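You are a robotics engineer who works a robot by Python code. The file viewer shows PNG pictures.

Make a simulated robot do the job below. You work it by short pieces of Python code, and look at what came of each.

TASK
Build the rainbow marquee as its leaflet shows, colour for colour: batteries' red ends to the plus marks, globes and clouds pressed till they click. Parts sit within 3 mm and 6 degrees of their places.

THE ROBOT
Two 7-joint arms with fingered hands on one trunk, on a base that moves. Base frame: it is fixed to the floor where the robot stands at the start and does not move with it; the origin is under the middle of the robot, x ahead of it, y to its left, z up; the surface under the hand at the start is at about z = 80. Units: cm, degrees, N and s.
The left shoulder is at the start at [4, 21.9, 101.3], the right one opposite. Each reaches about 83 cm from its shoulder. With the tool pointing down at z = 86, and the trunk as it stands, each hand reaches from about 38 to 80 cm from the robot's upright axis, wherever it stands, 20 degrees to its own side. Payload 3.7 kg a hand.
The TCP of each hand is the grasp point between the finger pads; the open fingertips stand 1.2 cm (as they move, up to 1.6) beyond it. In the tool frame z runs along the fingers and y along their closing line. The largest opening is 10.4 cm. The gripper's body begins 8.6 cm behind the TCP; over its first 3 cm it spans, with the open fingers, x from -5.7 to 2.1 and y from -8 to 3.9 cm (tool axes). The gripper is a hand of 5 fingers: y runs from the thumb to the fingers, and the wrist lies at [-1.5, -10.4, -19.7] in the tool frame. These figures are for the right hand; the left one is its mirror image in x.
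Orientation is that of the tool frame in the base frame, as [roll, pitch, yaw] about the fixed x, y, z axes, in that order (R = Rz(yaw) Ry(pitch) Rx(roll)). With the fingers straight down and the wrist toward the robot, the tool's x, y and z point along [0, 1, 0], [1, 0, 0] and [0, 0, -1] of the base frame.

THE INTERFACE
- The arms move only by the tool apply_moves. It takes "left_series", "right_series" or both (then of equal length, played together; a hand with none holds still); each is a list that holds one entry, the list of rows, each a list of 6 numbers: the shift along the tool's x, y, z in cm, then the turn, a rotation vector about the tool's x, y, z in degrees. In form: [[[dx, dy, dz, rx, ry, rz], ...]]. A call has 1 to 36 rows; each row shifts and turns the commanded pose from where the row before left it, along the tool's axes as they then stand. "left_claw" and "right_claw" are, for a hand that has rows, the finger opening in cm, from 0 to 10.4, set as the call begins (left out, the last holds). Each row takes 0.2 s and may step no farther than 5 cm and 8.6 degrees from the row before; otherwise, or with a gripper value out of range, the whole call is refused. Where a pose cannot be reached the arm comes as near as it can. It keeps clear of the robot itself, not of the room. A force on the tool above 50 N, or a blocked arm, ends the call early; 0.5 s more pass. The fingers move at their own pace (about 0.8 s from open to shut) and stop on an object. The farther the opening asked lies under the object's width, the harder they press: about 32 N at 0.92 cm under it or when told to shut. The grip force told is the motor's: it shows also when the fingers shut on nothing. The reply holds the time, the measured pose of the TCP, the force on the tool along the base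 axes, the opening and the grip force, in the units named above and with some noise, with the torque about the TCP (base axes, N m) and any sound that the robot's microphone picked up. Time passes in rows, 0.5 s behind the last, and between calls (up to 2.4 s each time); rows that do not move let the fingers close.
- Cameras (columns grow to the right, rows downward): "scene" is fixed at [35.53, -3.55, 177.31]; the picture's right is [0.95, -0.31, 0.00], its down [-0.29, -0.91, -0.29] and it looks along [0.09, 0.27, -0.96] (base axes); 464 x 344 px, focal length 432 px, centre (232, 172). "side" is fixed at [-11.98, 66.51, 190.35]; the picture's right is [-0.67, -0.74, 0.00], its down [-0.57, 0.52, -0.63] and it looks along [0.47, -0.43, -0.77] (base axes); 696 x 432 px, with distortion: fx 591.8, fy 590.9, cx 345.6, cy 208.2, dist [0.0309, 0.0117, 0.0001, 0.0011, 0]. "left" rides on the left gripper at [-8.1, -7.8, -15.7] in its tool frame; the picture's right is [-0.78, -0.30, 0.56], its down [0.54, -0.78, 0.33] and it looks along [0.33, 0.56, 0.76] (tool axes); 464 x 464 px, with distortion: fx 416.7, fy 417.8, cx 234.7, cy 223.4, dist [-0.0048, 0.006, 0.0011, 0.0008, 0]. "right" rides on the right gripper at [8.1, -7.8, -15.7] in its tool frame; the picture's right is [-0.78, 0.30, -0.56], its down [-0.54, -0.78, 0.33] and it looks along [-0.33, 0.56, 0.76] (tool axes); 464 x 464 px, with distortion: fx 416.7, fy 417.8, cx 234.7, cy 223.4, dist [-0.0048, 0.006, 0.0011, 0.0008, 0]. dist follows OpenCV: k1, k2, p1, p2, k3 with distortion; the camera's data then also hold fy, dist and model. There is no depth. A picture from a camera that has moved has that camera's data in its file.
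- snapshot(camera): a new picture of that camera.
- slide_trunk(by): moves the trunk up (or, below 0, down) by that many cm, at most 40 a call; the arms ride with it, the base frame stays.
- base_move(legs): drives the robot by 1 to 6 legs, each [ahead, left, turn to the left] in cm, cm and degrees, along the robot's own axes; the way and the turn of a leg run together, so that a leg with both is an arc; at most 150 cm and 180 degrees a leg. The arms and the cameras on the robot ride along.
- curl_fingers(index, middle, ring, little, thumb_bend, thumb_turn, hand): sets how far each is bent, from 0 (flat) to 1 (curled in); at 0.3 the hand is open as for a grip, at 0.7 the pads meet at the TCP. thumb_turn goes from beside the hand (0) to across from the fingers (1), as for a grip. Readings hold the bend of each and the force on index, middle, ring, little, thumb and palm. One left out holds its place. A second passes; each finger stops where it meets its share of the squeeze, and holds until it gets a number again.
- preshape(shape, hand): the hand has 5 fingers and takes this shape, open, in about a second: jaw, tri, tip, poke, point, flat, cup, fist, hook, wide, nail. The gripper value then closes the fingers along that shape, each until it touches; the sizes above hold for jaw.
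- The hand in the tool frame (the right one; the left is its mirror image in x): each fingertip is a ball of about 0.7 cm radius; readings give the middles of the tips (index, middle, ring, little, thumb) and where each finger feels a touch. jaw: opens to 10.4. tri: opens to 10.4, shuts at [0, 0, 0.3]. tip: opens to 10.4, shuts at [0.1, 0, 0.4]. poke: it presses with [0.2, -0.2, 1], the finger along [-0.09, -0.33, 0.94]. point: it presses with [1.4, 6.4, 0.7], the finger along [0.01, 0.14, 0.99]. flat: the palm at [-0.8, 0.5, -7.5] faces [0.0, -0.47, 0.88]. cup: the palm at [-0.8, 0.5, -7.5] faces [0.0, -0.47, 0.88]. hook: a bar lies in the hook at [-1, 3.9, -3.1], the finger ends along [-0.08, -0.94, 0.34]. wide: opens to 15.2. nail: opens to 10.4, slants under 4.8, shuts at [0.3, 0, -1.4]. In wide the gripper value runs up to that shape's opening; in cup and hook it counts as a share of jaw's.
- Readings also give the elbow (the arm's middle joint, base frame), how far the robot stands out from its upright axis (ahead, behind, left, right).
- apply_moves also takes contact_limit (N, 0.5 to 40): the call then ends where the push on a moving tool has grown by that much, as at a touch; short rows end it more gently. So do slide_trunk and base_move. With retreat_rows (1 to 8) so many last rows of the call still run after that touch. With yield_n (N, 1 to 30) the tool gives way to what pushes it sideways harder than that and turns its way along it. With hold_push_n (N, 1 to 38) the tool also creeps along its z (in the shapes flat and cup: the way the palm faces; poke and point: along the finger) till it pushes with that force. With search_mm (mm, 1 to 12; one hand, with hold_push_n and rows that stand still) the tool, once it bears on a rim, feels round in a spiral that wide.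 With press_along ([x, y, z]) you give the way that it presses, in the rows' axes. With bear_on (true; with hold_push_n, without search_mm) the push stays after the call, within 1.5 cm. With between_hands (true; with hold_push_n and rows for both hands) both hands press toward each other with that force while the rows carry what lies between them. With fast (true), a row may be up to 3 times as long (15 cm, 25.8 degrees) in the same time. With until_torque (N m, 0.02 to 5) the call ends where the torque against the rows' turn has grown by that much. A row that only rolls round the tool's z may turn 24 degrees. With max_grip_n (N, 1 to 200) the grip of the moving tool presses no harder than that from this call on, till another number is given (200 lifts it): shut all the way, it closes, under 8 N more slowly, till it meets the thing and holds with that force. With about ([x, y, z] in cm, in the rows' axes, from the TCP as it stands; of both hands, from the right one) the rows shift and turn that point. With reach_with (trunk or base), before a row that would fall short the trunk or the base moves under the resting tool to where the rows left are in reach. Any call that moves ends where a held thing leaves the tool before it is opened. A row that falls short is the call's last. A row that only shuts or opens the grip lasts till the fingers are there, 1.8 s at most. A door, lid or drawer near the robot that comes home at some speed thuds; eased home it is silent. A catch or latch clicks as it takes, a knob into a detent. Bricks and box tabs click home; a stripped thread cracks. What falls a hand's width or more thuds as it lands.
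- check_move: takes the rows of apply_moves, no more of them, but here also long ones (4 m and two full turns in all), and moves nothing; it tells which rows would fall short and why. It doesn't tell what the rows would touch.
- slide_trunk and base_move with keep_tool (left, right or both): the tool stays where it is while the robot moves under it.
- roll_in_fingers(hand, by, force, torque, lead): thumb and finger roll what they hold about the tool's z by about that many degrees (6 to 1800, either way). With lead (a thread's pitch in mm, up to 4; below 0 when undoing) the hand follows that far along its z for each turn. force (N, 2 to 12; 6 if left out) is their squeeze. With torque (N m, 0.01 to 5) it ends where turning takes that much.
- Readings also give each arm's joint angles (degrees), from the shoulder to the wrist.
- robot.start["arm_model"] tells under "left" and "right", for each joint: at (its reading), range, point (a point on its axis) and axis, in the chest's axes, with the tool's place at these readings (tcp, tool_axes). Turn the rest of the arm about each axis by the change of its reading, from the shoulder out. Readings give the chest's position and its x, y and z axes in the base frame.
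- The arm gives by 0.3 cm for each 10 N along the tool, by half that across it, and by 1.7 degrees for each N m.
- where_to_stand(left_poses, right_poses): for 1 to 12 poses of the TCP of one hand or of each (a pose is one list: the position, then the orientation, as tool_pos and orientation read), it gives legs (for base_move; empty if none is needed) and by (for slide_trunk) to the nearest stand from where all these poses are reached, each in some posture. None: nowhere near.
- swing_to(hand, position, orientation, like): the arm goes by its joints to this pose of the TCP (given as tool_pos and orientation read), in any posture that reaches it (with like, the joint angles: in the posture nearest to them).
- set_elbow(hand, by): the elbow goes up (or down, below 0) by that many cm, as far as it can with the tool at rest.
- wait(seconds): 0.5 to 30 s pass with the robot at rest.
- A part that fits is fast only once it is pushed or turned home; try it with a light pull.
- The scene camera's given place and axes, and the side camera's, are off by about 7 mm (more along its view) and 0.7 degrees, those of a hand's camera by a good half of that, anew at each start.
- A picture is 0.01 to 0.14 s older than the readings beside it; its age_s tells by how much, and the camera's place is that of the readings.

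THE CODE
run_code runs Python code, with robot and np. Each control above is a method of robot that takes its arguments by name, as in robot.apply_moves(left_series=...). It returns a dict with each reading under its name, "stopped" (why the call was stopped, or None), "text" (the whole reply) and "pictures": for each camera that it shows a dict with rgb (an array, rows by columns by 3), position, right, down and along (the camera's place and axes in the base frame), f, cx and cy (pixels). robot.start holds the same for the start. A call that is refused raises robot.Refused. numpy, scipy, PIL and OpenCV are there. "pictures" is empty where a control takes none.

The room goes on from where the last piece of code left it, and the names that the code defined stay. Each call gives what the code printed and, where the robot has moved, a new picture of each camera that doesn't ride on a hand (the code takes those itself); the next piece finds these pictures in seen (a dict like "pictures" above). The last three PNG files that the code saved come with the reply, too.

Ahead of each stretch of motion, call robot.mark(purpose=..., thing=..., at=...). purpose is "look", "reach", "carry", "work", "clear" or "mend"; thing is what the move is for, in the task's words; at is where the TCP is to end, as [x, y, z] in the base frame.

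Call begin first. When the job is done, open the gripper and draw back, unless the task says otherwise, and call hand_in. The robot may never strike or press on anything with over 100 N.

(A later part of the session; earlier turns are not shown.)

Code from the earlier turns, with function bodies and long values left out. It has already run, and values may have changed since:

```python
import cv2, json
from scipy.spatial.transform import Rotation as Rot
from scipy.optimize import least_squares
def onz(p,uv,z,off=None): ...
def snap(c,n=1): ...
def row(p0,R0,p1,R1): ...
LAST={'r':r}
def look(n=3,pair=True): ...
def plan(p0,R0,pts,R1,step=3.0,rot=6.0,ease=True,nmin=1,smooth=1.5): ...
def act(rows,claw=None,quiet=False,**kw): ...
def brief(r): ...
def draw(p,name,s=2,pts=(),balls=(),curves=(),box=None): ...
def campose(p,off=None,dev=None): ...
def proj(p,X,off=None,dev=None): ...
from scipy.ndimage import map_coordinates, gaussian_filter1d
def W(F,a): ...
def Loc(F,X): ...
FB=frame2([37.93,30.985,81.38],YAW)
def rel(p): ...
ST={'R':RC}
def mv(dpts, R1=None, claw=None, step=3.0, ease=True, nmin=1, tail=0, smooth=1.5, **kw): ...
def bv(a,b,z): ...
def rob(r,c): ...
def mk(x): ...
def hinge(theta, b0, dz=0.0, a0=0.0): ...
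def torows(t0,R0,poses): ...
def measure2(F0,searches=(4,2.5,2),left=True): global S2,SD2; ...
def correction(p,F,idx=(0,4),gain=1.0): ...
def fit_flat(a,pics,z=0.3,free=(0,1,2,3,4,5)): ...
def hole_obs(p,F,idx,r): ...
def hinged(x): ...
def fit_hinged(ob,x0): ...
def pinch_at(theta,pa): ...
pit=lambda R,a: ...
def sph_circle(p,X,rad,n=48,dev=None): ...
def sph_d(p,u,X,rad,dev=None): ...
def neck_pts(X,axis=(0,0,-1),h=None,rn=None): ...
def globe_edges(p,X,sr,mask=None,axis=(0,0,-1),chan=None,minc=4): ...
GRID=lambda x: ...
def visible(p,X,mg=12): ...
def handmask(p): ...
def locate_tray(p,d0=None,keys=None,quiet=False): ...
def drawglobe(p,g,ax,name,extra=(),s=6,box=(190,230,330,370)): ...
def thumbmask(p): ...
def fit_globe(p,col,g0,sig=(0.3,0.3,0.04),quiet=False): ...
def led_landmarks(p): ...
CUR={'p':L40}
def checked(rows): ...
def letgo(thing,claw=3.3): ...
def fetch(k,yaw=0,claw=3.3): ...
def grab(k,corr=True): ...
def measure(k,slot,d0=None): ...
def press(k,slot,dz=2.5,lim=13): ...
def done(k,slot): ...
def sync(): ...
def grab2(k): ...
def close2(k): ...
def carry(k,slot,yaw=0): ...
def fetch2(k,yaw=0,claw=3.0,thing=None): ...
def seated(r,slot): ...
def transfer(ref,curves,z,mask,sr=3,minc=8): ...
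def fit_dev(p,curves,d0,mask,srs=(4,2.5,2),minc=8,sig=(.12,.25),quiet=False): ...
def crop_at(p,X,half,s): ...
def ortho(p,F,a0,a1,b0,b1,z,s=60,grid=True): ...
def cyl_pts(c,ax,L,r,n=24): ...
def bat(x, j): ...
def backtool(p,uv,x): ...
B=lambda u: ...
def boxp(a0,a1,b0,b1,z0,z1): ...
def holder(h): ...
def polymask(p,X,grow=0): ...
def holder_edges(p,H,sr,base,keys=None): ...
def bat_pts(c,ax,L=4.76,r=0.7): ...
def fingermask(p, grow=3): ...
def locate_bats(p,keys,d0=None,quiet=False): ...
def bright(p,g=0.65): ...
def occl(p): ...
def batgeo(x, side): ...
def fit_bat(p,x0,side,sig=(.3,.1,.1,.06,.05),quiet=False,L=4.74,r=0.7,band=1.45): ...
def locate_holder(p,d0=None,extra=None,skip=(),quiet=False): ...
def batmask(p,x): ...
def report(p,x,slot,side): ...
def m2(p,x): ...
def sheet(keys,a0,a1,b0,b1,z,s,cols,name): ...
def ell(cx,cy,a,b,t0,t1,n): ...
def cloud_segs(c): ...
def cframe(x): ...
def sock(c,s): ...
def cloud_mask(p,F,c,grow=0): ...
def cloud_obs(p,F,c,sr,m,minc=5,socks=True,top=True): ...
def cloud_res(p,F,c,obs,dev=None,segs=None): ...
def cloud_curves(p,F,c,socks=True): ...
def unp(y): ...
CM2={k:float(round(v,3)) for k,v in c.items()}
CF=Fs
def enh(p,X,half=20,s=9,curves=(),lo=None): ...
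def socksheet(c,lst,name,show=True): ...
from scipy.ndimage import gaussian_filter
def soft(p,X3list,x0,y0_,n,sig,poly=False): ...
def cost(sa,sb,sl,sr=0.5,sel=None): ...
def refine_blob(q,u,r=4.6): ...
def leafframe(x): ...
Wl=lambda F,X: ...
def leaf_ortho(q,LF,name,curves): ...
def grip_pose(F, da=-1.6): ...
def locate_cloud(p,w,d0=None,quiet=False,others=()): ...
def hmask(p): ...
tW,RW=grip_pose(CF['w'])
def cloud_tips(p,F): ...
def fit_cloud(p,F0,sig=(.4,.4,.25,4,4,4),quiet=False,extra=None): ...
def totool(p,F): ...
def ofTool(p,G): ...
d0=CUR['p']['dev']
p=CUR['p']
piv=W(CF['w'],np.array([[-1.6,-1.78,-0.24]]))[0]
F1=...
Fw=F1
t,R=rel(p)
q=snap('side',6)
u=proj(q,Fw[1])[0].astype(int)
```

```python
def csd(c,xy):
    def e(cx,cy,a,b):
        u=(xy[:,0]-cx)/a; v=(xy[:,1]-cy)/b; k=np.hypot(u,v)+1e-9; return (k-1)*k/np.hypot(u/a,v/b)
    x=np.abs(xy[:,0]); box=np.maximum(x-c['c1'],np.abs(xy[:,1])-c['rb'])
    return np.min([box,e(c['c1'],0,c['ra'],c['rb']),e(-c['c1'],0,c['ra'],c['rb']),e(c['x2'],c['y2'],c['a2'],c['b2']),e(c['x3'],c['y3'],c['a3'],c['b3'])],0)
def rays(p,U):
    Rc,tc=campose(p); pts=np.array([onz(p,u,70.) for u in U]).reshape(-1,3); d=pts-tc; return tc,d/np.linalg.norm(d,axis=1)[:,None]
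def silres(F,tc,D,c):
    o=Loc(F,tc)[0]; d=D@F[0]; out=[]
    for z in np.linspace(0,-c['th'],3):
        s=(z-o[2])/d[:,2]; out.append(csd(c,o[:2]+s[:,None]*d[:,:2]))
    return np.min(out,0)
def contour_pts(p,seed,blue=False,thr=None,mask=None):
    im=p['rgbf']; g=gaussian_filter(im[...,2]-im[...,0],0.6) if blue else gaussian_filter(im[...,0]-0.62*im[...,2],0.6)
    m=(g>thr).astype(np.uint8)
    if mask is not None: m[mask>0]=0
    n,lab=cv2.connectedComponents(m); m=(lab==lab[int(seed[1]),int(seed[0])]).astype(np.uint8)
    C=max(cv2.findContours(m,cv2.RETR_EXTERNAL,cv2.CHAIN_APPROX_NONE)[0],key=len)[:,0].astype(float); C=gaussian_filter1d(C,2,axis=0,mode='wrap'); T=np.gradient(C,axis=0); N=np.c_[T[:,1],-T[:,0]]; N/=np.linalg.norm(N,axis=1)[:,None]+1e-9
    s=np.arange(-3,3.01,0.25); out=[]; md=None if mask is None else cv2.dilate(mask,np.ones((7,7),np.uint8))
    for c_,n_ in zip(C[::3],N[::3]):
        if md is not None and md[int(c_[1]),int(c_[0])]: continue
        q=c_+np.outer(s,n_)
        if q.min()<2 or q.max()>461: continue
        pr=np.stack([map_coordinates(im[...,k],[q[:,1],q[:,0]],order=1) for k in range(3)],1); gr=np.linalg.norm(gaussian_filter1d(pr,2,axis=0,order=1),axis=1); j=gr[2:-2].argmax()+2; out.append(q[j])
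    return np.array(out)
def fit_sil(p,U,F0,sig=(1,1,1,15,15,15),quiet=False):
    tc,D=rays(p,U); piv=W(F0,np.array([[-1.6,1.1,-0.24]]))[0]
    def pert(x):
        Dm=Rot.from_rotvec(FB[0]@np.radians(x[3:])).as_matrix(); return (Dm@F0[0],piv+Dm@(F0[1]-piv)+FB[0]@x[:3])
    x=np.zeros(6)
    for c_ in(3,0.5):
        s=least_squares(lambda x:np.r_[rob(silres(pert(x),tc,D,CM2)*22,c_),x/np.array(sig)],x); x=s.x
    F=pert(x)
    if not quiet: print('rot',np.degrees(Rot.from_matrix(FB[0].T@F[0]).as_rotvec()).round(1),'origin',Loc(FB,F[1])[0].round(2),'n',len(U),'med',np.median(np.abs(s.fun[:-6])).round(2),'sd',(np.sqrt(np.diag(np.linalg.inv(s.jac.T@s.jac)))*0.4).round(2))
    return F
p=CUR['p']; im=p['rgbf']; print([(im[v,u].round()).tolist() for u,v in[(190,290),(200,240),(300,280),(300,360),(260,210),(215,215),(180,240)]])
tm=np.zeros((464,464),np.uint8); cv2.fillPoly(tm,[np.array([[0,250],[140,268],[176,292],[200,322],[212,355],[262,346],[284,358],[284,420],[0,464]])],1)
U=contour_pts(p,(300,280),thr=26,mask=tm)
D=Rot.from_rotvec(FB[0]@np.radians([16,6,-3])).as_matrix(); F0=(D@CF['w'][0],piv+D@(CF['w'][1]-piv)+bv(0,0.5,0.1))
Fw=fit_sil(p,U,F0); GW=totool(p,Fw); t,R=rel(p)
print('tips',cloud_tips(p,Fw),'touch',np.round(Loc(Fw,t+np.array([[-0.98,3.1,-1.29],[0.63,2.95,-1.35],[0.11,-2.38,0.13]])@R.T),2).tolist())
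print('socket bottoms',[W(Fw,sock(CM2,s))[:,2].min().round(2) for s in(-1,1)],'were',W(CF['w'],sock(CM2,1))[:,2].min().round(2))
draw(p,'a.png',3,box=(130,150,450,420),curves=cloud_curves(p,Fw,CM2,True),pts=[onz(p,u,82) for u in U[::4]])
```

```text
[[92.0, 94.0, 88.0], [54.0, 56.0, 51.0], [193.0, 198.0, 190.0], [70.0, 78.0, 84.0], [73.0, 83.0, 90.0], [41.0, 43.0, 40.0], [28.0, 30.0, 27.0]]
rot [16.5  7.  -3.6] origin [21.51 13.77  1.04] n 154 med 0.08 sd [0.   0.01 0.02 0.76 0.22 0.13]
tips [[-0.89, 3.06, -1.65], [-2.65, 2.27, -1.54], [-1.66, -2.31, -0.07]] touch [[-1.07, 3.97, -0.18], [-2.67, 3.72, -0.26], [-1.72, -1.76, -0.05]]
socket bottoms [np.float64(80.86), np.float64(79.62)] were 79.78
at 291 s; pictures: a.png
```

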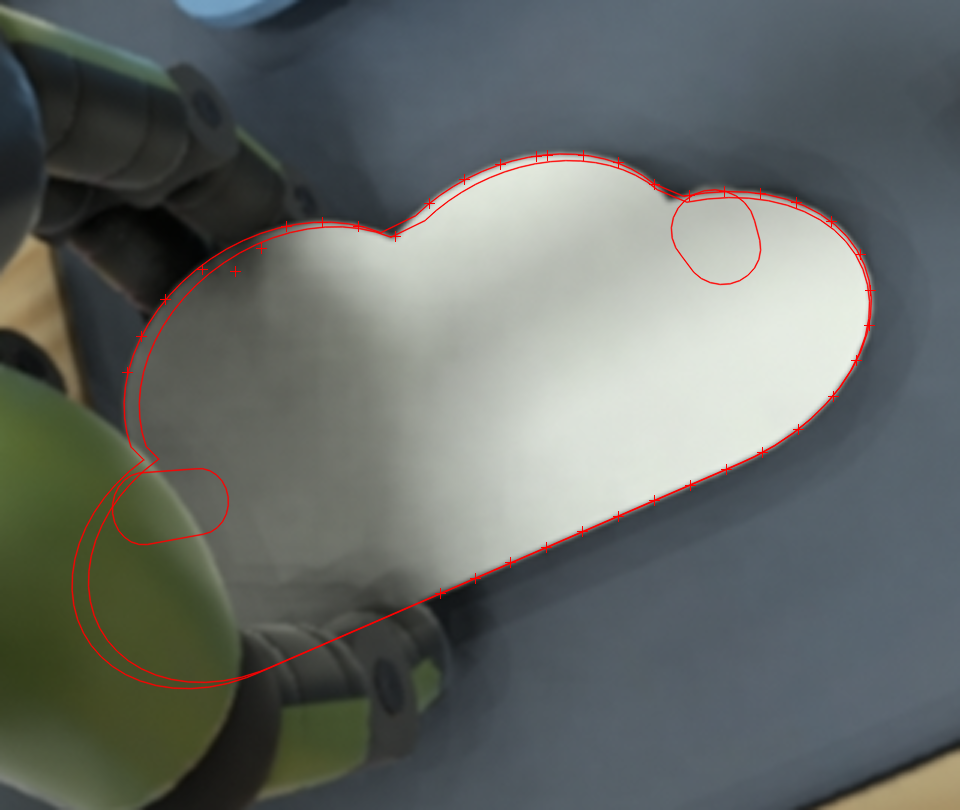

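```python
gx,gy=np.meshgrid(np.arange(-7,7,.03),np.arange(-2,4.5,.03)); xy=np.c_[gx.ravel(),gy.ravel()]; ins=csd(CM2,xy)<0
print('area',ins.sum()*.0009,'centroid',xy[ins].mean(0))
def handpts(w=None,tips=None):
    if tips is None: tips=np.array([[-0.88,w/2+0.72,0.38],[0.92,w/2+0.72,0.36],[0.02,-(w/2+0.8),0.27]])
    P_=[]
    for j,tp in enumerate(tips):
        s=np.radians(40-(tp[1]-2.65)*5) if j<2 else -np.radians(28-(-tp[1]-2.3)*4)
        for l in np.linspace(0,1.55,6): P_.append(np.r_[tp+l*np.array([0,np.sin(s),-np.cos(s)]),(0.7+0.04*l) if j<2 else 0.76,j])
        if j<2:
            for l in np.linspace(0.4,2.4,4): P_.append(np.r_[tp+1.55*np.array([0,np.sin(s),-np.cos(s)])+l*np.array([0,np.sin(s-0.35),-np.cos(s-0.35)]),0.76,j])
    return np.array(P_)
def clear(t,R,F,HP_):
    X=t+HP_[:,:3]@R.T; L_=Loc(F,X); d2=csd(CM2,L_[:,:2]); dz=np.abs(L_[:,2]+0.24)-0.24
    d=np.hypot(np.maximum(d2,0),np.maximum(dz,0))+np.minimum(np.maximum(d2,dz),0)-HP_[:,3]
    return np.round([d[HP_[:,4]==j].min() for j in range(3)]+[(X[:,2]-HP_[:,3]).min()-79.78],2).tolist()
t,R=rel(CUR['p']); print('now',clear(t,R,Fw,handpts(tips=CUR['p']['tips'][[0,1,4]])))
# where the cloud will stand: right socket stays
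sR=W(Fw,np.array([[4.783,1.15,-2.45]]))[0]
def stand(rho=0,yaw=-3.0):
    Rm=FB[0]@Rot.from_rotvec(np.radians([0,0,yaw])).as_matrix()@Rot.from_rotvec(np.radians([rho,0,0])).as_matrix()
    pv=np.array([4.783,1.15-0.55,-2.45]); pw=np.r_[W(Fw,pv[None])[0][:2],79.78]; return (Rm,pw-Rm@pv)
def toolFor(F,G): R=F[0]@G[0].T; return F[1]-R@G[1],R
FS=stand()
for rho in(0,2,4):
    t1,R1=toolFor(stand(rho),GW); print('rho',rho,t1,[ (w,clear(t1,R1,FS,handpts(w))) for w in(4.8,5.4,6.0,6.8)])
```

```text
area 54.7785 centroid [-0.11  0.7 ]
now [-0.31, -0.74, -0.23, 1.34]
rho 0 [56.62 14.86 81.62] [(4.8, [-0.0, 0.16, 0.04, -0.21]), (5.4, [0.22, 0.37, 0.33, -0.3]), (6.0, [0.44, 0.59, 0.63, -0.39]), (6.8, [0.75, 0.89, 1.03, -0.5])]
rho 2 [56.56 14.85 81.62] [(4.8, [-0.14, 0.03, 0.12, -0.12]), (5.4, [0.09, 0.24, 0.41, -0.19]), (6.0, [0.3, 0.46, 0.7, -0.27]), (6.8, [0.62, 0.76, 1.1, -0.37])]
rho 4 [56.49 14.84 81.62] [(4.8, [-0.27, -0.1, 0.2, -0.02]), (5.4, [-0.05, 0.12, 0.49, -0.09]), (6.0, [0.17, 0.33, 0.79, -0.15]), (6.8, [0.49, 0.63, 1.18, -0.24])]
at 291 s; pictures: none, as the robot has not moved
```

```python
print('bend now',LAST['r']['left_bend'])
def stand(rho=0,yaw=-3.0,zt=79.68):
    Rm=FB[0]@Rot.from_rotvec(np.radians([0,0,yaw])).as_matrix()@Rot.from_rotvec(np.radians([rho,0,0])).as_matrix()
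    pv=np.array([4.783,1.15-0.55,-2.45]); pw=np.r_[W(Fw,pv[None])[0][:2],zt]; return (Rm,pw-Rm@pv)
t,R=rel(CUR['p']); t1,R1=toolFor(stand(8),GW); dR=R1@R.T
print(FB[0].T@(t1-t),np.degrees(FB[0].T@Rot.from_matrix(dR).as_rotvec()))
robot.mark(purpose='mend',thing='white cloud',at=list(t1))
rows=plan(np.zeros(3),ST['R'],[t1-t],dR@ST['R'],step=0.3,rot=2.5)+[[0.]*6]*2
r=act(checked(rows),contact_limit=3); ST['R']=dR@ST['R']
if r['stopped']: sync()
d0=CUR['p']['dev']; p=look(5); CUR['p']=p; locate_cloud(p,'b',d0)
U=contour_pts(p,(300,280),thr=26,mask=tm); Fw=fit_sil(p,U,ofTool(p,GW)); GW=totool(p,Fw)
print('tips',cloud_tips(p,Fw),'socket bottoms',[W(Fw,sock(CM2,s))[:,2].min().round(2) for s in(-1,1)],r['left_bend'])
draw(p,'a.png',2,curves=cloud_curves(p,Fw,CM2,True)+cloud_curves(p,CF['b'],CM2,False))
```

```text
bend now [0.55, 0.62, 1.0, 1.0, 0.56, 1.0]
[-0.27  0.32 -0.73] [-8.7  -7.02  0.12]
t 293.4 stop None pos [56.69, 14.75, 81.38] [-171.3, 6.9, 102.0] F [0.2, 0.6, 0.4] T [-0.01, -0.02, 0.02] w 3.8 g 12.4 [9.1, 0.6, 0.1, 0.1, 10.2, 0.0] {'left_mean force': [-0.38, -0.15, 0.18], 'left_touch': [[-0.96, 3.16, -1.3], [0.54, 2.99, -1.48], None, None, [0.06, -2.38, -0.05]], "left joints allow a turn about the tool's z of": [100.0, -90.0]}
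cloud fit n 127 med 0.09 [-0.02 -0.01  0.08  0.1   0.    0.02]
rot [ 9.1  1.1 -3.4] origin [21.17 14.22  0.69] n 151 med 0.09 sd [0.01 0.01 0.03 1.16 0.25 0.11]
tips [[-0.87, 3.05, -1.68], [-2.72, 2.05, -1.47], [-1.65, -2.3, -0.06]] socket bottoms [np.float64(79.85), np.float64(79.63)] [0.55, 0.63, 1.0, 1.0, 0.56, 1.0]
at 293 s; pictures: scene, side, a.png
```

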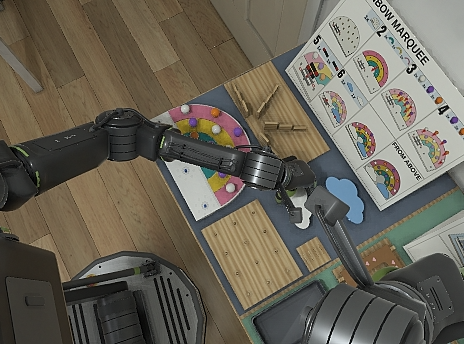

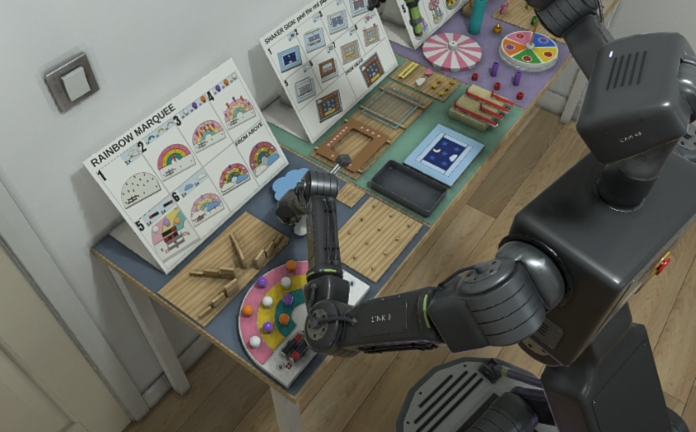

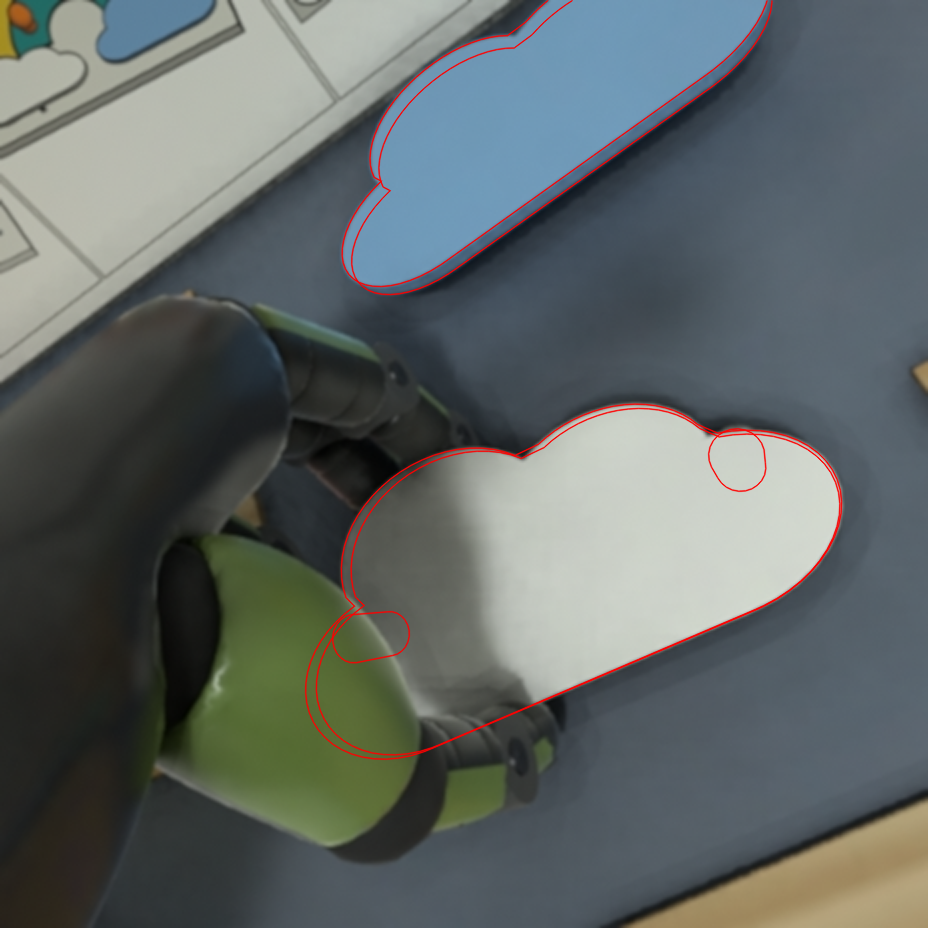

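```python
p=CUR['p']; t,R=rel(p); print('clear',clear(t,R,Fw,handpts(tips=np.array([[-0.7,4.6,0.36],[1.05,4.6,0.38],p['tips'][4]]))))
r=mv([0,0,-0.24],step=0.12,ease=False,tail=2,contact_limit=2.5)
d0=CUR['p']['dev']; p=look(5); CUR['p']=p; locate_cloud(p,'b',d0,quiet=True)
U=contour_pts(p,(300,280),thr=26,mask=tm); Fw=fit_sil(p,U,ofTool(p,GW)); GW=totool(p,Fw)
print('tips',cloud_tips(p,Fw),'socket bottoms',[W(Fw,sock(CM2,s))[:,2].min().round(2) for s in(-1,1)],p['dev'])
```

```text
clear [1.16, 1.35, -0.24, -0.08]
t 294.5 stop stopped in row 3 (left hand): the force on the tool changed by as much as was asked; the commanded pose now lies on the row's line, as far along as the tool got pos [56.7, 14.75, 81.36] [-171.4, 6.9, 102.0] F [0.5, -1.0, 1.2] T [0.0, 0.0, -0.01] w 3.79 g 12.0 [10.3, 0.5, 0.0, 0.1, 10.4, 0.0] {'left_touch': [[-1.0, 3.13, -1.42], [0.58, 3.02, -1.58], None, None, [-0.12, -2.44, 0.01]], "left joints allow a turn about the tool's z of": [100.0, -90.0], 'stopped in row 3 (left hand)': "the force on the tool changed by as much as was asked; the commanded pose now lies on the row's line, as far along as the tool got"}
rot [ 8.5  1.1 -2.2] origin [21.25 14.26  0.71] n 153 med 0.1 sd [0.01 0.01 0.03 0.98 0.25 0.11]
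tips [[-0.96, 3.14, -1.54], [-2.75, 2.09, -1.49], [-1.7, -2.27, -0.15]] socket bottoms [np.float64(79.86), np.float64(79.65)] [-0.   -0.    0.07  0.12  0.02  0.  ]
at 294 s; pictures: scene, side
```

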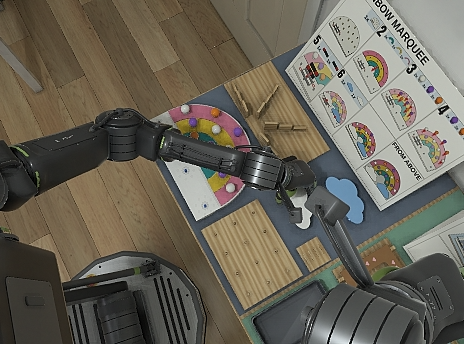

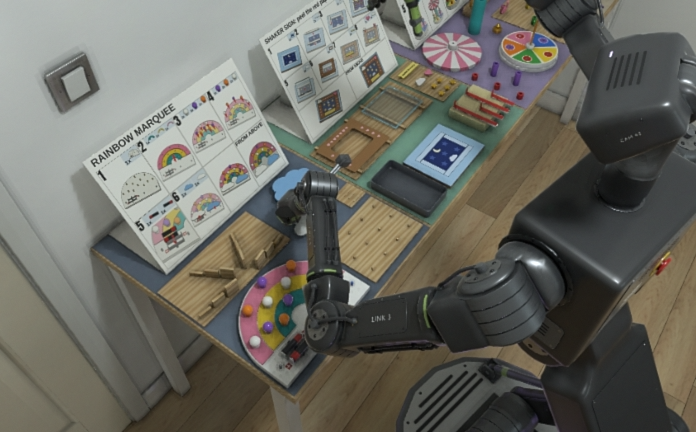

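```python
r=robot.curl_fingers(index=0.405,middle=0.405,hand='left'); LAST['r']=r; LAST['paired']=False; brief(r); print(r['left_bend'],np.round(r['left_fingertips'],2).tolist())
d0=CUR['p']['dev']; p=look(5); CUR['p']=p; locate_cloud(p,'b',d0,quiet=True)
U=contour_pts(p,(300,280),thr=26,mask=tm); Fw=fit_sil(p,U,Fw)
print('tips',cloud_tips(p,Fw),'socket bottoms',[W(Fw,sock(CM2,s))[:,2].min().round(2) for s in(-1,1)])
draw(p,'a.png',2,curves=cloud_curves(p,Fw,CM2,True))
```

```text
t 295.7 stop None pos [56.58, 14.74, 81.72] [-171.5, 7.1, 101.9] F [-1.7, -0.1, 5.0] T [0.03, -0.18, 0.03] w 5.72 g 2.5 [3.6, 1.1, 0.0, 0.0, 0.1, 0.0] {'left_mean force': [-1.18, 0.1, 3.19], 'left_touch': [[-0.73, 4.68, 1.09], [1.11, 3.48, 1.12], None, None, None]}
[0.42, 0.49, 1.0, 1.0, 0.53, 1.0] [[-1.06, 4.12, 0.42], [0.7, 3.44, 0.23], [2.51, -0.41, -6.55], [3.61, -0.53, -7.11], [0.02, -2.87, 0.35]]
rot [ 6.8  1.6 -1.3] origin [21.31 14.63  0.68] n 152 med 0.13 sd [0.01 0.01 0.02 0.8  0.26 0.11]
tips [[-0.73, 4.18, -1.71], [-2.49, 3.49, -1.61], [-1.75, -2.6, 0.02]] socket bottoms [np.float64(79.84), np.float64(79.56)]
at 296 s; pictures: scene, side, a.png
```

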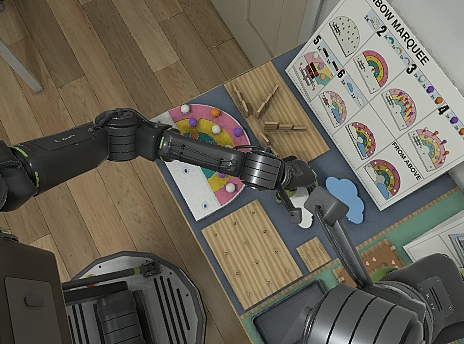

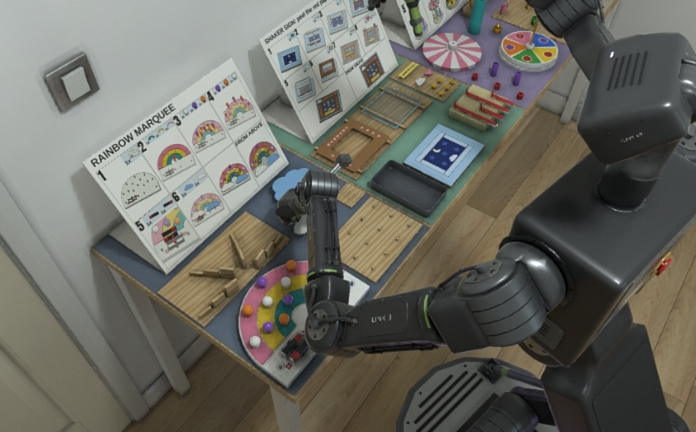

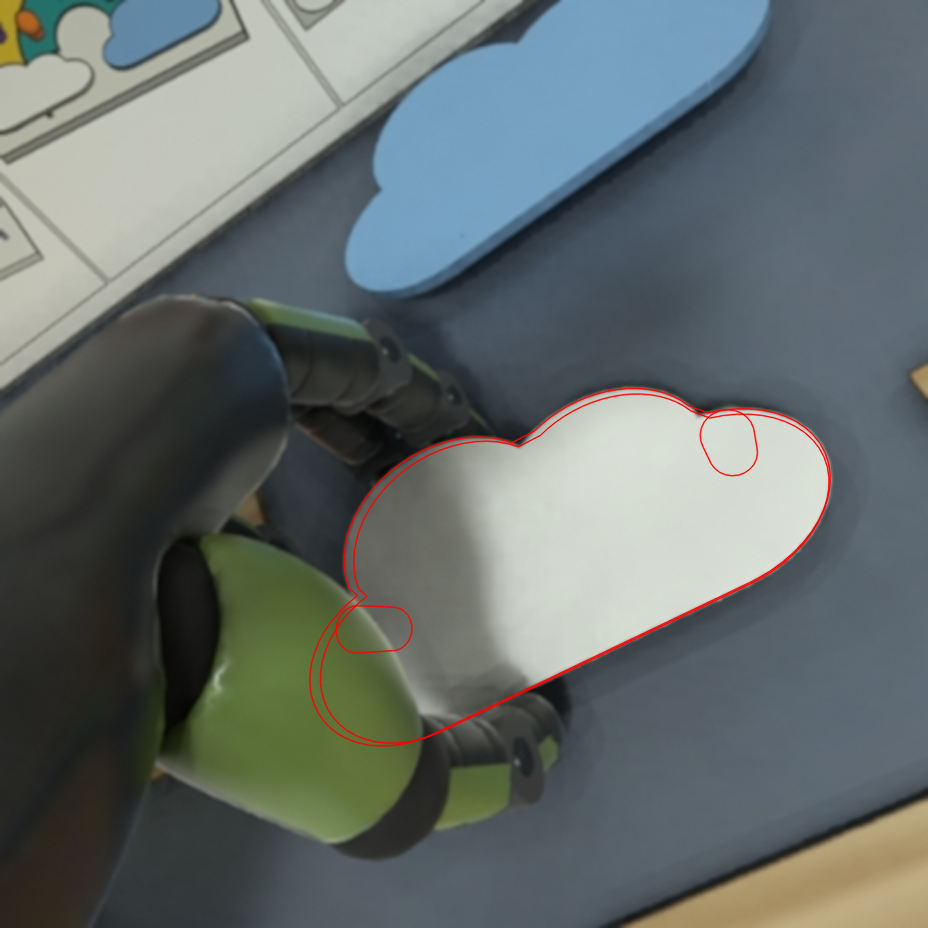

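```python
def turn_about(pt_tool,rv_board,shift=(0,0,0),rot=3.0,**kw):
    D=Rot.from_rotvec(FB[0]@np.radians(rv_board)).as_matrix(); R0=ST['R']; n=int(max(2,np.ceil(np.linalg.norm(rv_board)*1.2/rot))); rows=[]; pp,RR=np.zeros(3),R0
    for i in range(1,n+1):
        u=i/n; u=0.4*u+0.6*(1-np.cos(np.pi*u))/2; Rq=Rot.from_rotvec(u*FB[0]@np.radians(rv_board)).as_matrix()@R0; q=R0@pt_tool-Rq@pt_tool+u*bv(*shift)
        rows.append([float(v) for v in row(pp,RR,q,Rq)]); pp,RR=q,Rq
    r=act(rows+[[0.]*6],**kw); ST['R']=RR; return r
def curl(**k):
    r=robot.curl_fingers(hand='left',**k); LAST['r']=r; LAST['paired']=False; brief(r); print(r['left_bend'],np.round(r['left_fingertips'],2)[[0,1,4]].tolist()); return r
def see_white(name='a.png',seed=(300,280)):
    global Fw
    d0=CUR['p']['dev']; p=look(5); CUR['p']=p; locate_cloud(p,'b',d0,quiet=True)
    U=contour_pts(p,seed,thr=26,mask=tm); Fw=fit_sil(p,U,Fw)
    print('tips',cloud_tips(p,Fw),'socket bottoms',[W(Fw,sock(CM2,s))[:,2].min().round(2) for s in(-1,1)])
    draw(p,name,2,curves=cloud_curves(p,Fw,CM2,True)); return p
th=np.array([0.02,-2.87,0.33])
r=turn_about(th,[5.5,7.0,0],shift=(0,0,0.05))
r=curl(index=0.40,middle=0.40)
p=see_white()
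```

```text
t 296.9 stop None pos [56.59, 14.81, 81.85] [-177.0, 0.0, 101.6] F [0.3, 0.6, 0.0] T [-0.01, 0.03, -0.02] w 5.98 g 0.1 [0.1, 0.0, 0.0, 0.0, 0.0, 0.0] {"left joints allow a turn about the tool's z of": [120.0, -100.0]}
t 297.8 stop None pos [56.6, 14.8, 81.84] [-176.8, 0.0, 101.6] F [0.5, 0.0, 0.2] T [0.01, -0.01, 0.02] w 5.99 g 0.1 [0.1, 0.1, 0.0, 0.1, 0.0, 0.0] {'left_mean force': [0.37, 0.02, 0.1]}
[0.4, 0.4, 1.0, 1.0, 0.51, 1.0] [[-0.61, 4.54, 0.4], [1.14, 4.7, 0.38], [0.02, -2.87, 0.35]]
rot [ 0.3  1.  -1.4] origin [21.28 14.91  0.77] n 156 med 0.12 sd [0.   0.01 0.03 0.43 0.21 0.15]
tips [[-1.29, 4.54, -1.04], [-3.04, 4.65, -1.06], [-1.73, -2.87, -0.55]] socket bottoms [np.float64(79.78), np.float64(79.61)]
at 298 s; pictures: scene, side, a.png
```

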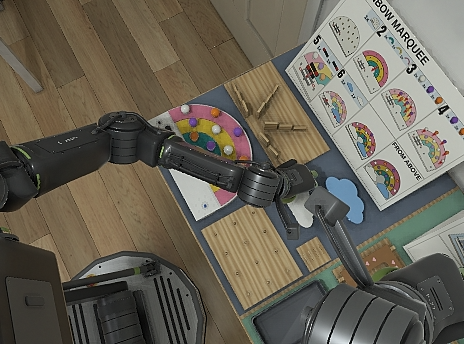

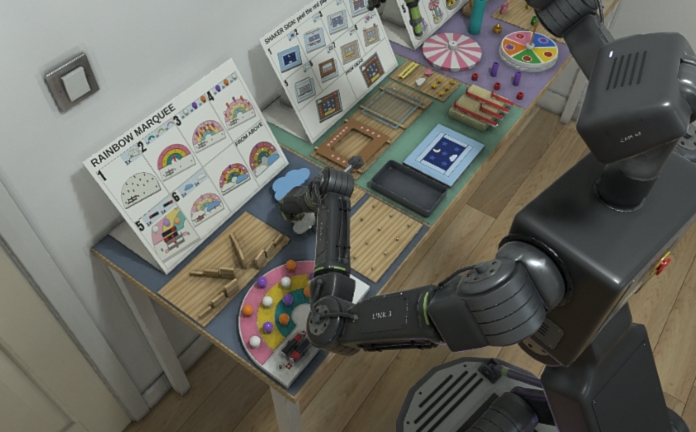

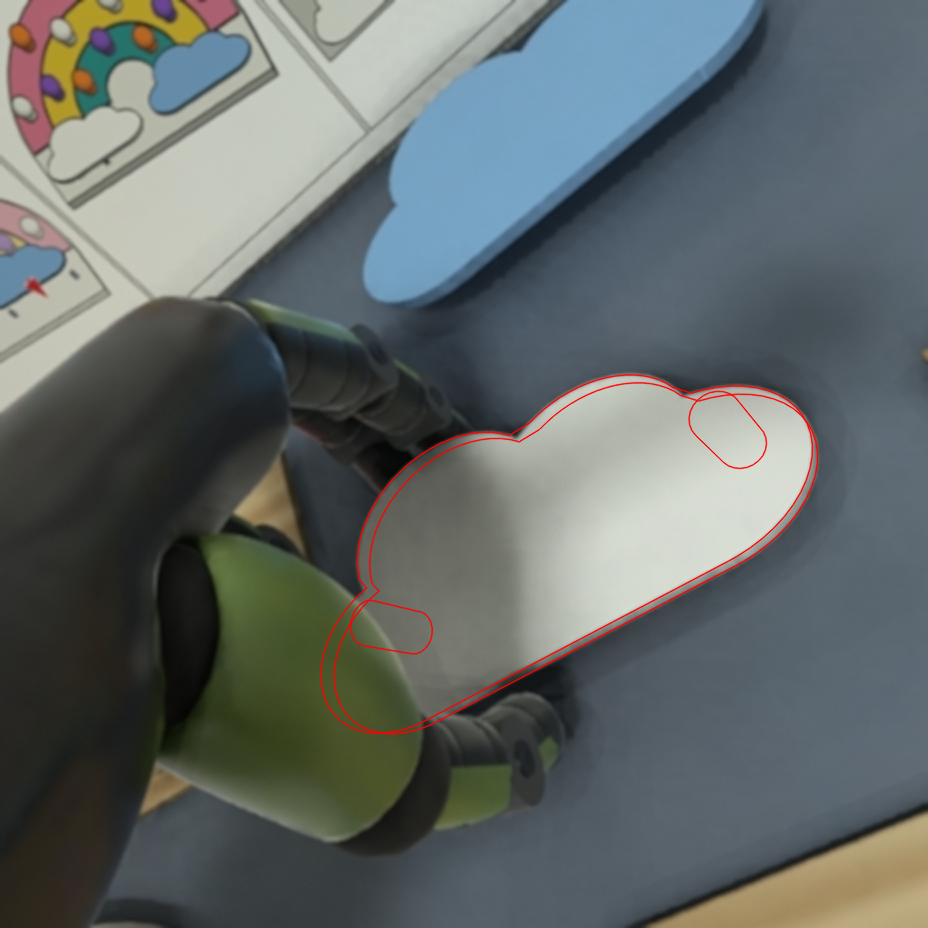

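```python
def flat_fit(p,U,x0,z=0.86):
    tc,D=rays(p,U); s=least_squares(lambda x:rob(silres(cframe([x[0],x[1],z,x[2]]),tc,D,CM2)*22,0.5),x0); print('flat',s.x,np.median(np.abs(s.fun)).round(2)); return cframe([s.x[0],s.x[1],z,s.x[2]])
p=CUR['p']; U=contour_pts(p,(300,280),thr=26,mask=tm)
for z in(0.78,0.86): Ff=flat_fit(p,U,[21.3,14.9,-1.4],z); print(cloud_tips(p,Ff))
Ff=flat_fit(p,U,[21.3,14.9,-1.4],0.83); t,R=rel(p); tp=p['tips'][[0,1,4]]; HP_=handpts(tips=tp)
def after(rv,sh,u=1):
    D=Rot.from_rotvec(u*FB[0]@np.radians(rv)).as_matrix(); R1=D@R; return t+R@tp[2]-R1@tp[2]+u*bv(*sh),R1
rv=[3.9,0,-1.0]; sh=[0.3,0.25,0.42]
for u in(0,.25,.5,.75,1):
    t1,R1=after(rv,sh,u); print(u,clear(t1,R1,Ff,HP_),np.round(Loc(Ff,t1+tp@R1.T),2).tolist())
```

```text
flat [21.26 14.92 -1.92] 0.2
[[-1.33, 4.53, -1.0], [-3.08, 4.63, -0.99], [-1.7, -2.89, -0.54]]
flat [21.26 14.88 -1.86] 0.2
[[-1.33, 4.56, -1.08], [-3.08, 4.66, -1.07], [-1.71, -2.85, -0.62]]
flat [21.26 14.9  -1.91] 0.21
0 [0.0, 0.28, 0.34, 0.68] [[-1.33, 4.55, -1.05], [-3.08, 4.65, -1.04], [-1.7, -2.87, -0.59]]
0.25 [-0.05, 0.21, 0.26, 0.91] [[-1.22, 4.62, -0.82], [-2.98, 4.72, -0.8], [-1.63, -2.8, -0.49]]
0.5 [-0.06, 0.19, 0.2, 1.14] [[-1.12, 4.68, -0.59], [-2.87, 4.8, -0.57], [-1.55, -2.74, -0.38]]
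0.75 [0.01, 0.23, 0.13, 1.37] [[-1.01, 4.75, -0.36], [-2.76, 4.87, -0.34], [-1.48, -2.67, -0.28]]
1 [0.09, 0.27, 0.07, 1.5] [[-0.91, 4.81, -0.13], [-2.66, 4.94, -0.1], [-1.41, -2.61, -0.17]]
at 298 s; pictures: none, as the robot has not moved
```

```python
rows=[]; R0=ST['R']; pp,RR=np.zeros(3),R0
for u,v in[(0.1,0.7),(0.4,1.05),(0.75,1.05),(1,1)]:
    Rq=Rot.from_rotvec(u*FB[0]@np.radians(rv)).as_matrix()@R0; q=R0@tp[2]-Rq@tp[2]+bv(u*0.3,v*0.26,u*0.42); rows.append([float(x) for x in row(pp,RR,q,Rq)]); pp,RR=q,Rq
r=act(rows+[[0.]*6]); ST['R']=RR
p=see_white(); U=contour_pts(p,(300,280),thr=26,mask=tm); Ff=flat_fit(p,U,[21.3,14.9,-1.4],0.83); t,R=rel(p); tp=p['tips'][[0,1,4]]
print(cloud_tips(p,Ff),clear(t,R,Ff,handpts(tips=tp)),p['dev'])
```

```text
t 299.0 stop None pos [56.71, 14.55, 82.28] [179.2, 0.0, 100.8] F [0.5, -0.2, -0.4] T [-0.01, -0.01, 0.01] w 6.0 g 0.1 [0.1, 0.0, 0.0, 0.1, 0.0, 0.0] {"left joints allow a turn about the tool's z of": [130.0, -100.0]}
rot [ 0.4  1.  -1.4] origin [21.29 14.94  0.76] n 143 med 0.11 sd [0.01 0.02 0.04 0.5  0.26 0.2 ]
tips [[-0.98, 4.71, -0.15], [-2.73, 4.84, -0.15], [-1.5, -2.71, -0.18]] socket bottoms [np.float64(79.77), np.float64(79.6)]
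flat [21.28 14.91 -1.97] 0.21
[[-1.01, 4.73, -0.18], [-2.77, 4.85, -0.15], [-1.47, -2.7, -0.24]] [-0.01, 0.21, 0.16, 1.43] [-0.14  0.02  0.01  0.12 -0.01 -0.05]
at 299 s; pictures: scene, side, a.png
```

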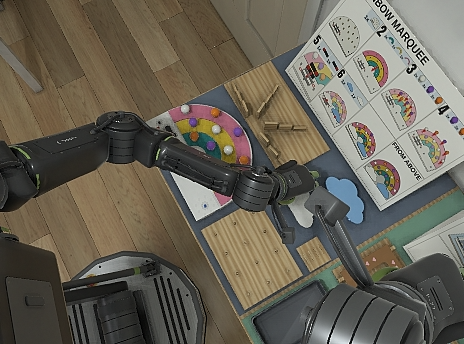

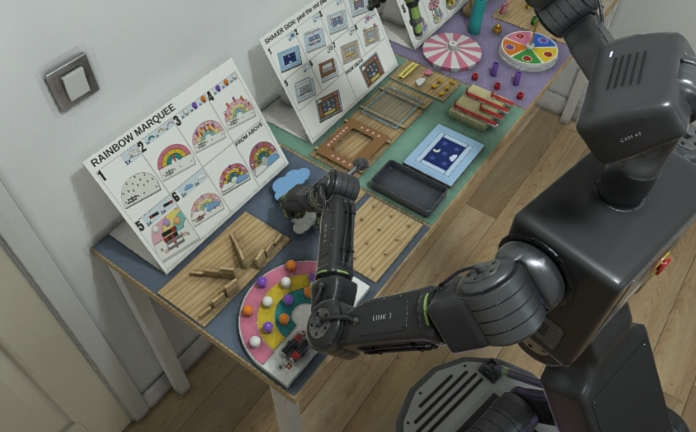

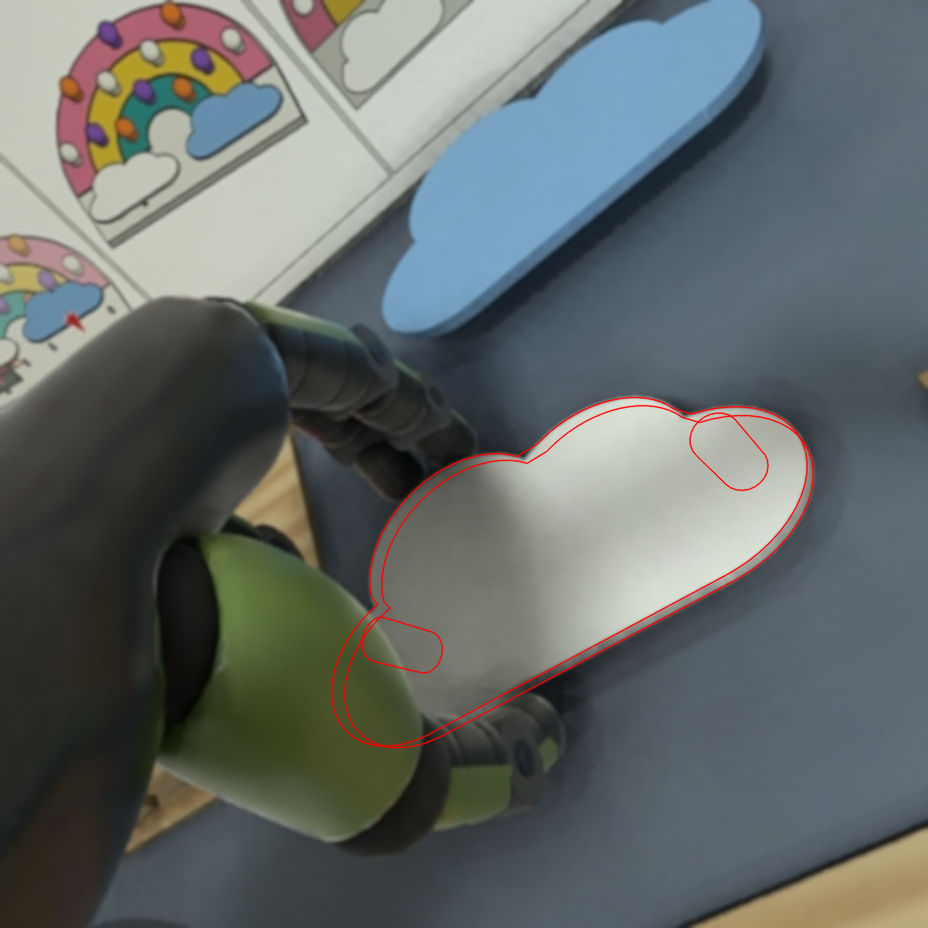

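```python
robot.mark(purpose='mend',thing='white cloud',at=list(LAST['r']['left_tool_pos']))
b=LAST['r']['left_bend']; print(b)
r=curl(index=0.415,middle=0.43,thumb_bend=b[4]+0.03)
p=see_white()
```

```text
[0.4, 0.4, 1.0, 1.0, 0.51, 1.0]
t 299.9 stop None pos [56.73, 14.53, 82.32] [179.2, 0.0, 100.8] F [-0.1, 0.5, 0.4] T [0.0, -0.02, 0.01] w 5.9 g 0.2 [0.0, 0.0, 0.0, 0.0, 0.0, 0.0] {'left_mean force': [-0.07, 0.11, 0.05]}
[0.41, 0.43, 1.0, 1.0, 0.51, 1.0] [[-0.58, 4.48, 0.44], [1.13, 4.32, 0.41], [0.02, -2.87, 0.35]]
rot [ 0.   0.8 -1.6] origin [21.29 14.93  0.79] n 144 med 0.09 sd [0.01 0.01 0.04 0.47 0.24 0.19]
tips [[-0.99, 4.68, -0.16], [-2.7, 4.49, -0.15], [-1.47, -2.68, -0.18]] socket bottoms [np.float64(79.78), np.float64(79.64)]
at 300 s; pictures: scene, side, a.png
```

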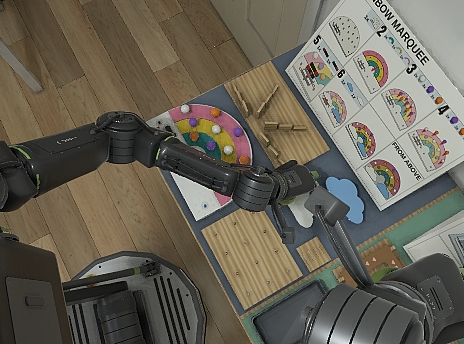

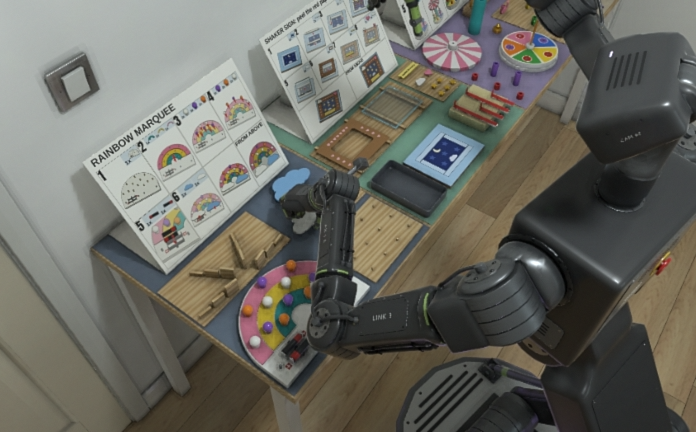

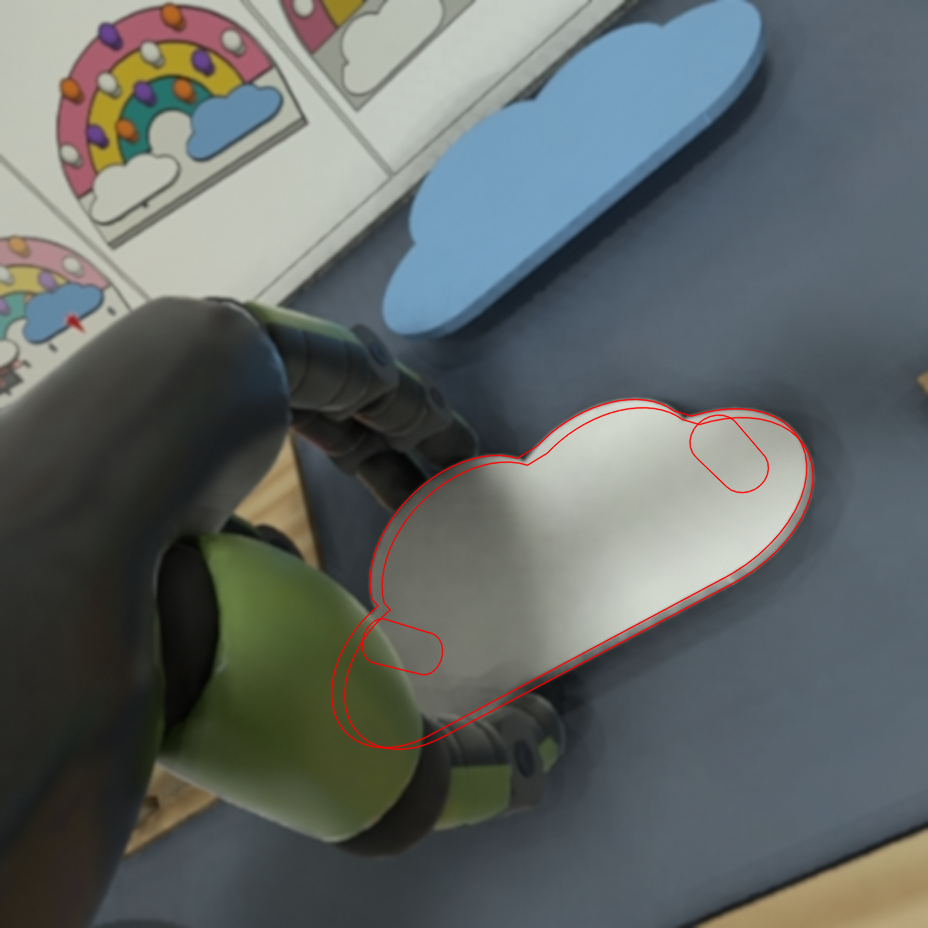

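```python
r=curl(index=0.435,middle=0.445,thumb_bend=0.58)
p=see_white()
```

```text
t 301.0 stop None pos [56.73, 14.54, 82.31] [179.2, 0.0, 100.8] F [0.7, -0.5, -0.1] T [0.03, -0.02, 0.0] w 5.37 g 4.8 [2.6, 2.4, 0.0, 0.0, 4.8, 0.0] {'left_mean force': [0.16, -0.04, -0.09], 'left_touch': [[-0.46, 3.72, 0.37], [0.99, 3.5, 0.39], None, None, [-0.11, -2.08, 0.3]]}
[0.43, 0.44, 1.0, 1.0, 0.52, 1.0] [[-0.62, 4.17, 0.36], [1.0, 3.98, 0.38], [-0.12, -2.76, 0.29]]
rot [0.2 0.9 0.3] origin [21.36 14.98  0.8 ] n 146 med 0.13 sd [0.01 0.02 0.04 0.46 0.27 0.2 ]
tips [[-0.88, 4.35, -0.11], [-2.5, 4.19, -0.15], [-1.5, -2.57, -0.13]] socket bottoms [np.float64(79.79), np.float64(79.65)]
at 301 s; pictures: scene, side, a.png
```

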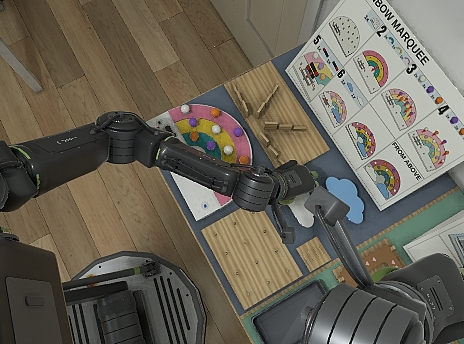

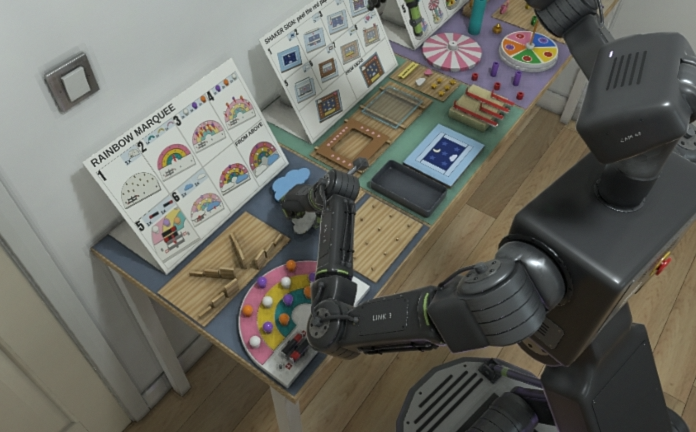

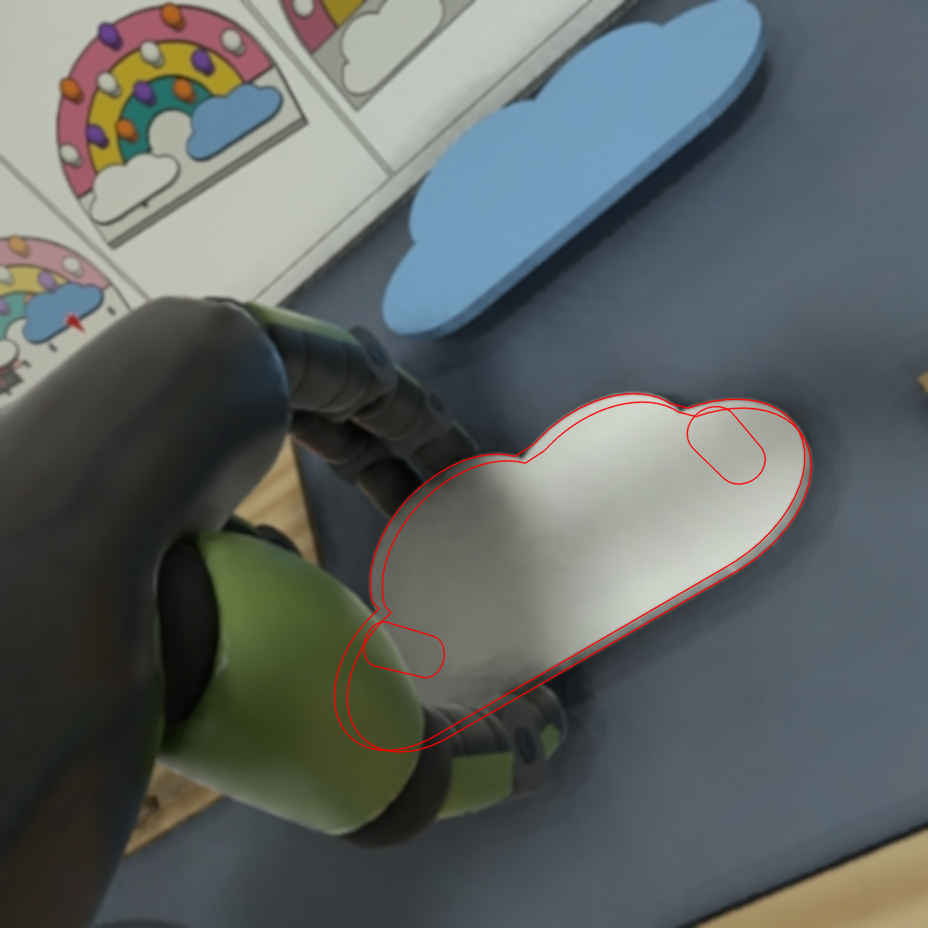

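```python
r=curl(index=0.445,middle=0.455,thumb_bend=0.59)
p=see_white(); GW=totool(p,Fw); GWflat=totool(p,flat_fit(p,contour_pts(p,(300,280),thr=26,mask=tm),[21.35,14.95,0.3],0.83))
tc_=[x for x in r['left_touch'] if x]
if len(tc_)==3 and min(x[2] for x in tc_)>0.05:
    robot.mark(purpose='carry',thing='white cloud',at=[35,38,84])
    r=mv([0,0,2.6],step=0.9)
    d0=CUR['p']['dev']; p=look(5); CUR['p']=p; locate_cloud(p,'b',d0,quiet=True)
    U=contour_pts(p,(300,280),thr=26,mask=tm); Fw=fit_sil(p,U,ofTool(p,GW)); G2=totool(p,Fw); print('tips',cloud_tips(p,Fw),'moved in hand',G2[1]-GW[1],np.degrees(Rot.from_matrix(GW[0].T@G2[0]).as_rotvec()))
    draw(p,'a.png',2,curves=cloud_curves(p,Fw,CM2,True))
```

```text
t 301.9 stop None pos [56.88, 14.7, 82.43] [179.2, 0.0, 100.8] F [0.2, -0.7, 1.6] T [-0.01, -0.02, -0.01] w 5.36 g 5.4 [2.7, 2.6, 0.0, 0.0, 5.0, 0.0] {'left_mean force': [-0.03, -0.2, 0.52], 'left_touch': [[-0.62, 3.63, 0.36], [1.03, 3.36, 0.31], None, None, [-0.1, -2.13, 0.44]]}
[0.44, 0.45, 1.0, 1.0, 0.56, 1.0] [[-0.62, 4.11, 0.41], [1.24, 3.86, 0.25], [-0.1, -2.65, 0.37]]
rot [ 1.7  1.  -0.2] origin [21.38 14.88  0.79] n 146 med 0.12 sd [0.01 0.01 0.04 0.51 0.27 0.2 ]
tips [[-0.92, 4.37, -0.2], [-2.78, 4.14, -0.07], [-1.5, -2.39, -0.06]] socket bottoms [np.float64(79.81), np.float64(79.65)]
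flat [21.37 14.9  -1.06] 0.32
t 303.2 stop None pos [56.89, 14.53, 84.88] [179.2, -0.2, 100.8] F [0.0, -0.6, -0.1] T [-0.02, 0.01, -0.05] w 5.36 g 5.2 [2.6, 2.6, 0.1, 0.0, 5.2, 0.1] {'left_touch': [[-0.61, 3.58, 0.41], [1.04, 3.49, 0.27], None, None, [-0.08, -2.24, 0.42]], "left joints allow a turn about the tool's z of": [130.0, -110.0]}
rot [ 2.1  5.6 -0. ] origin [21.42 14.93  3.08] n 186 med 0.17 sd [0.   0.01 0.04 0.55 0.3  0.19]
tips [[-0.94, 4.38, -0.1], [-2.81, 4.15, -0.11], [-1.55, -2.37, 0.04]] moved in hand [-0.03 -0.01  0.21] [0.36 4.66 0.13]
at 303 s; pictures: scene, side, a.png
```

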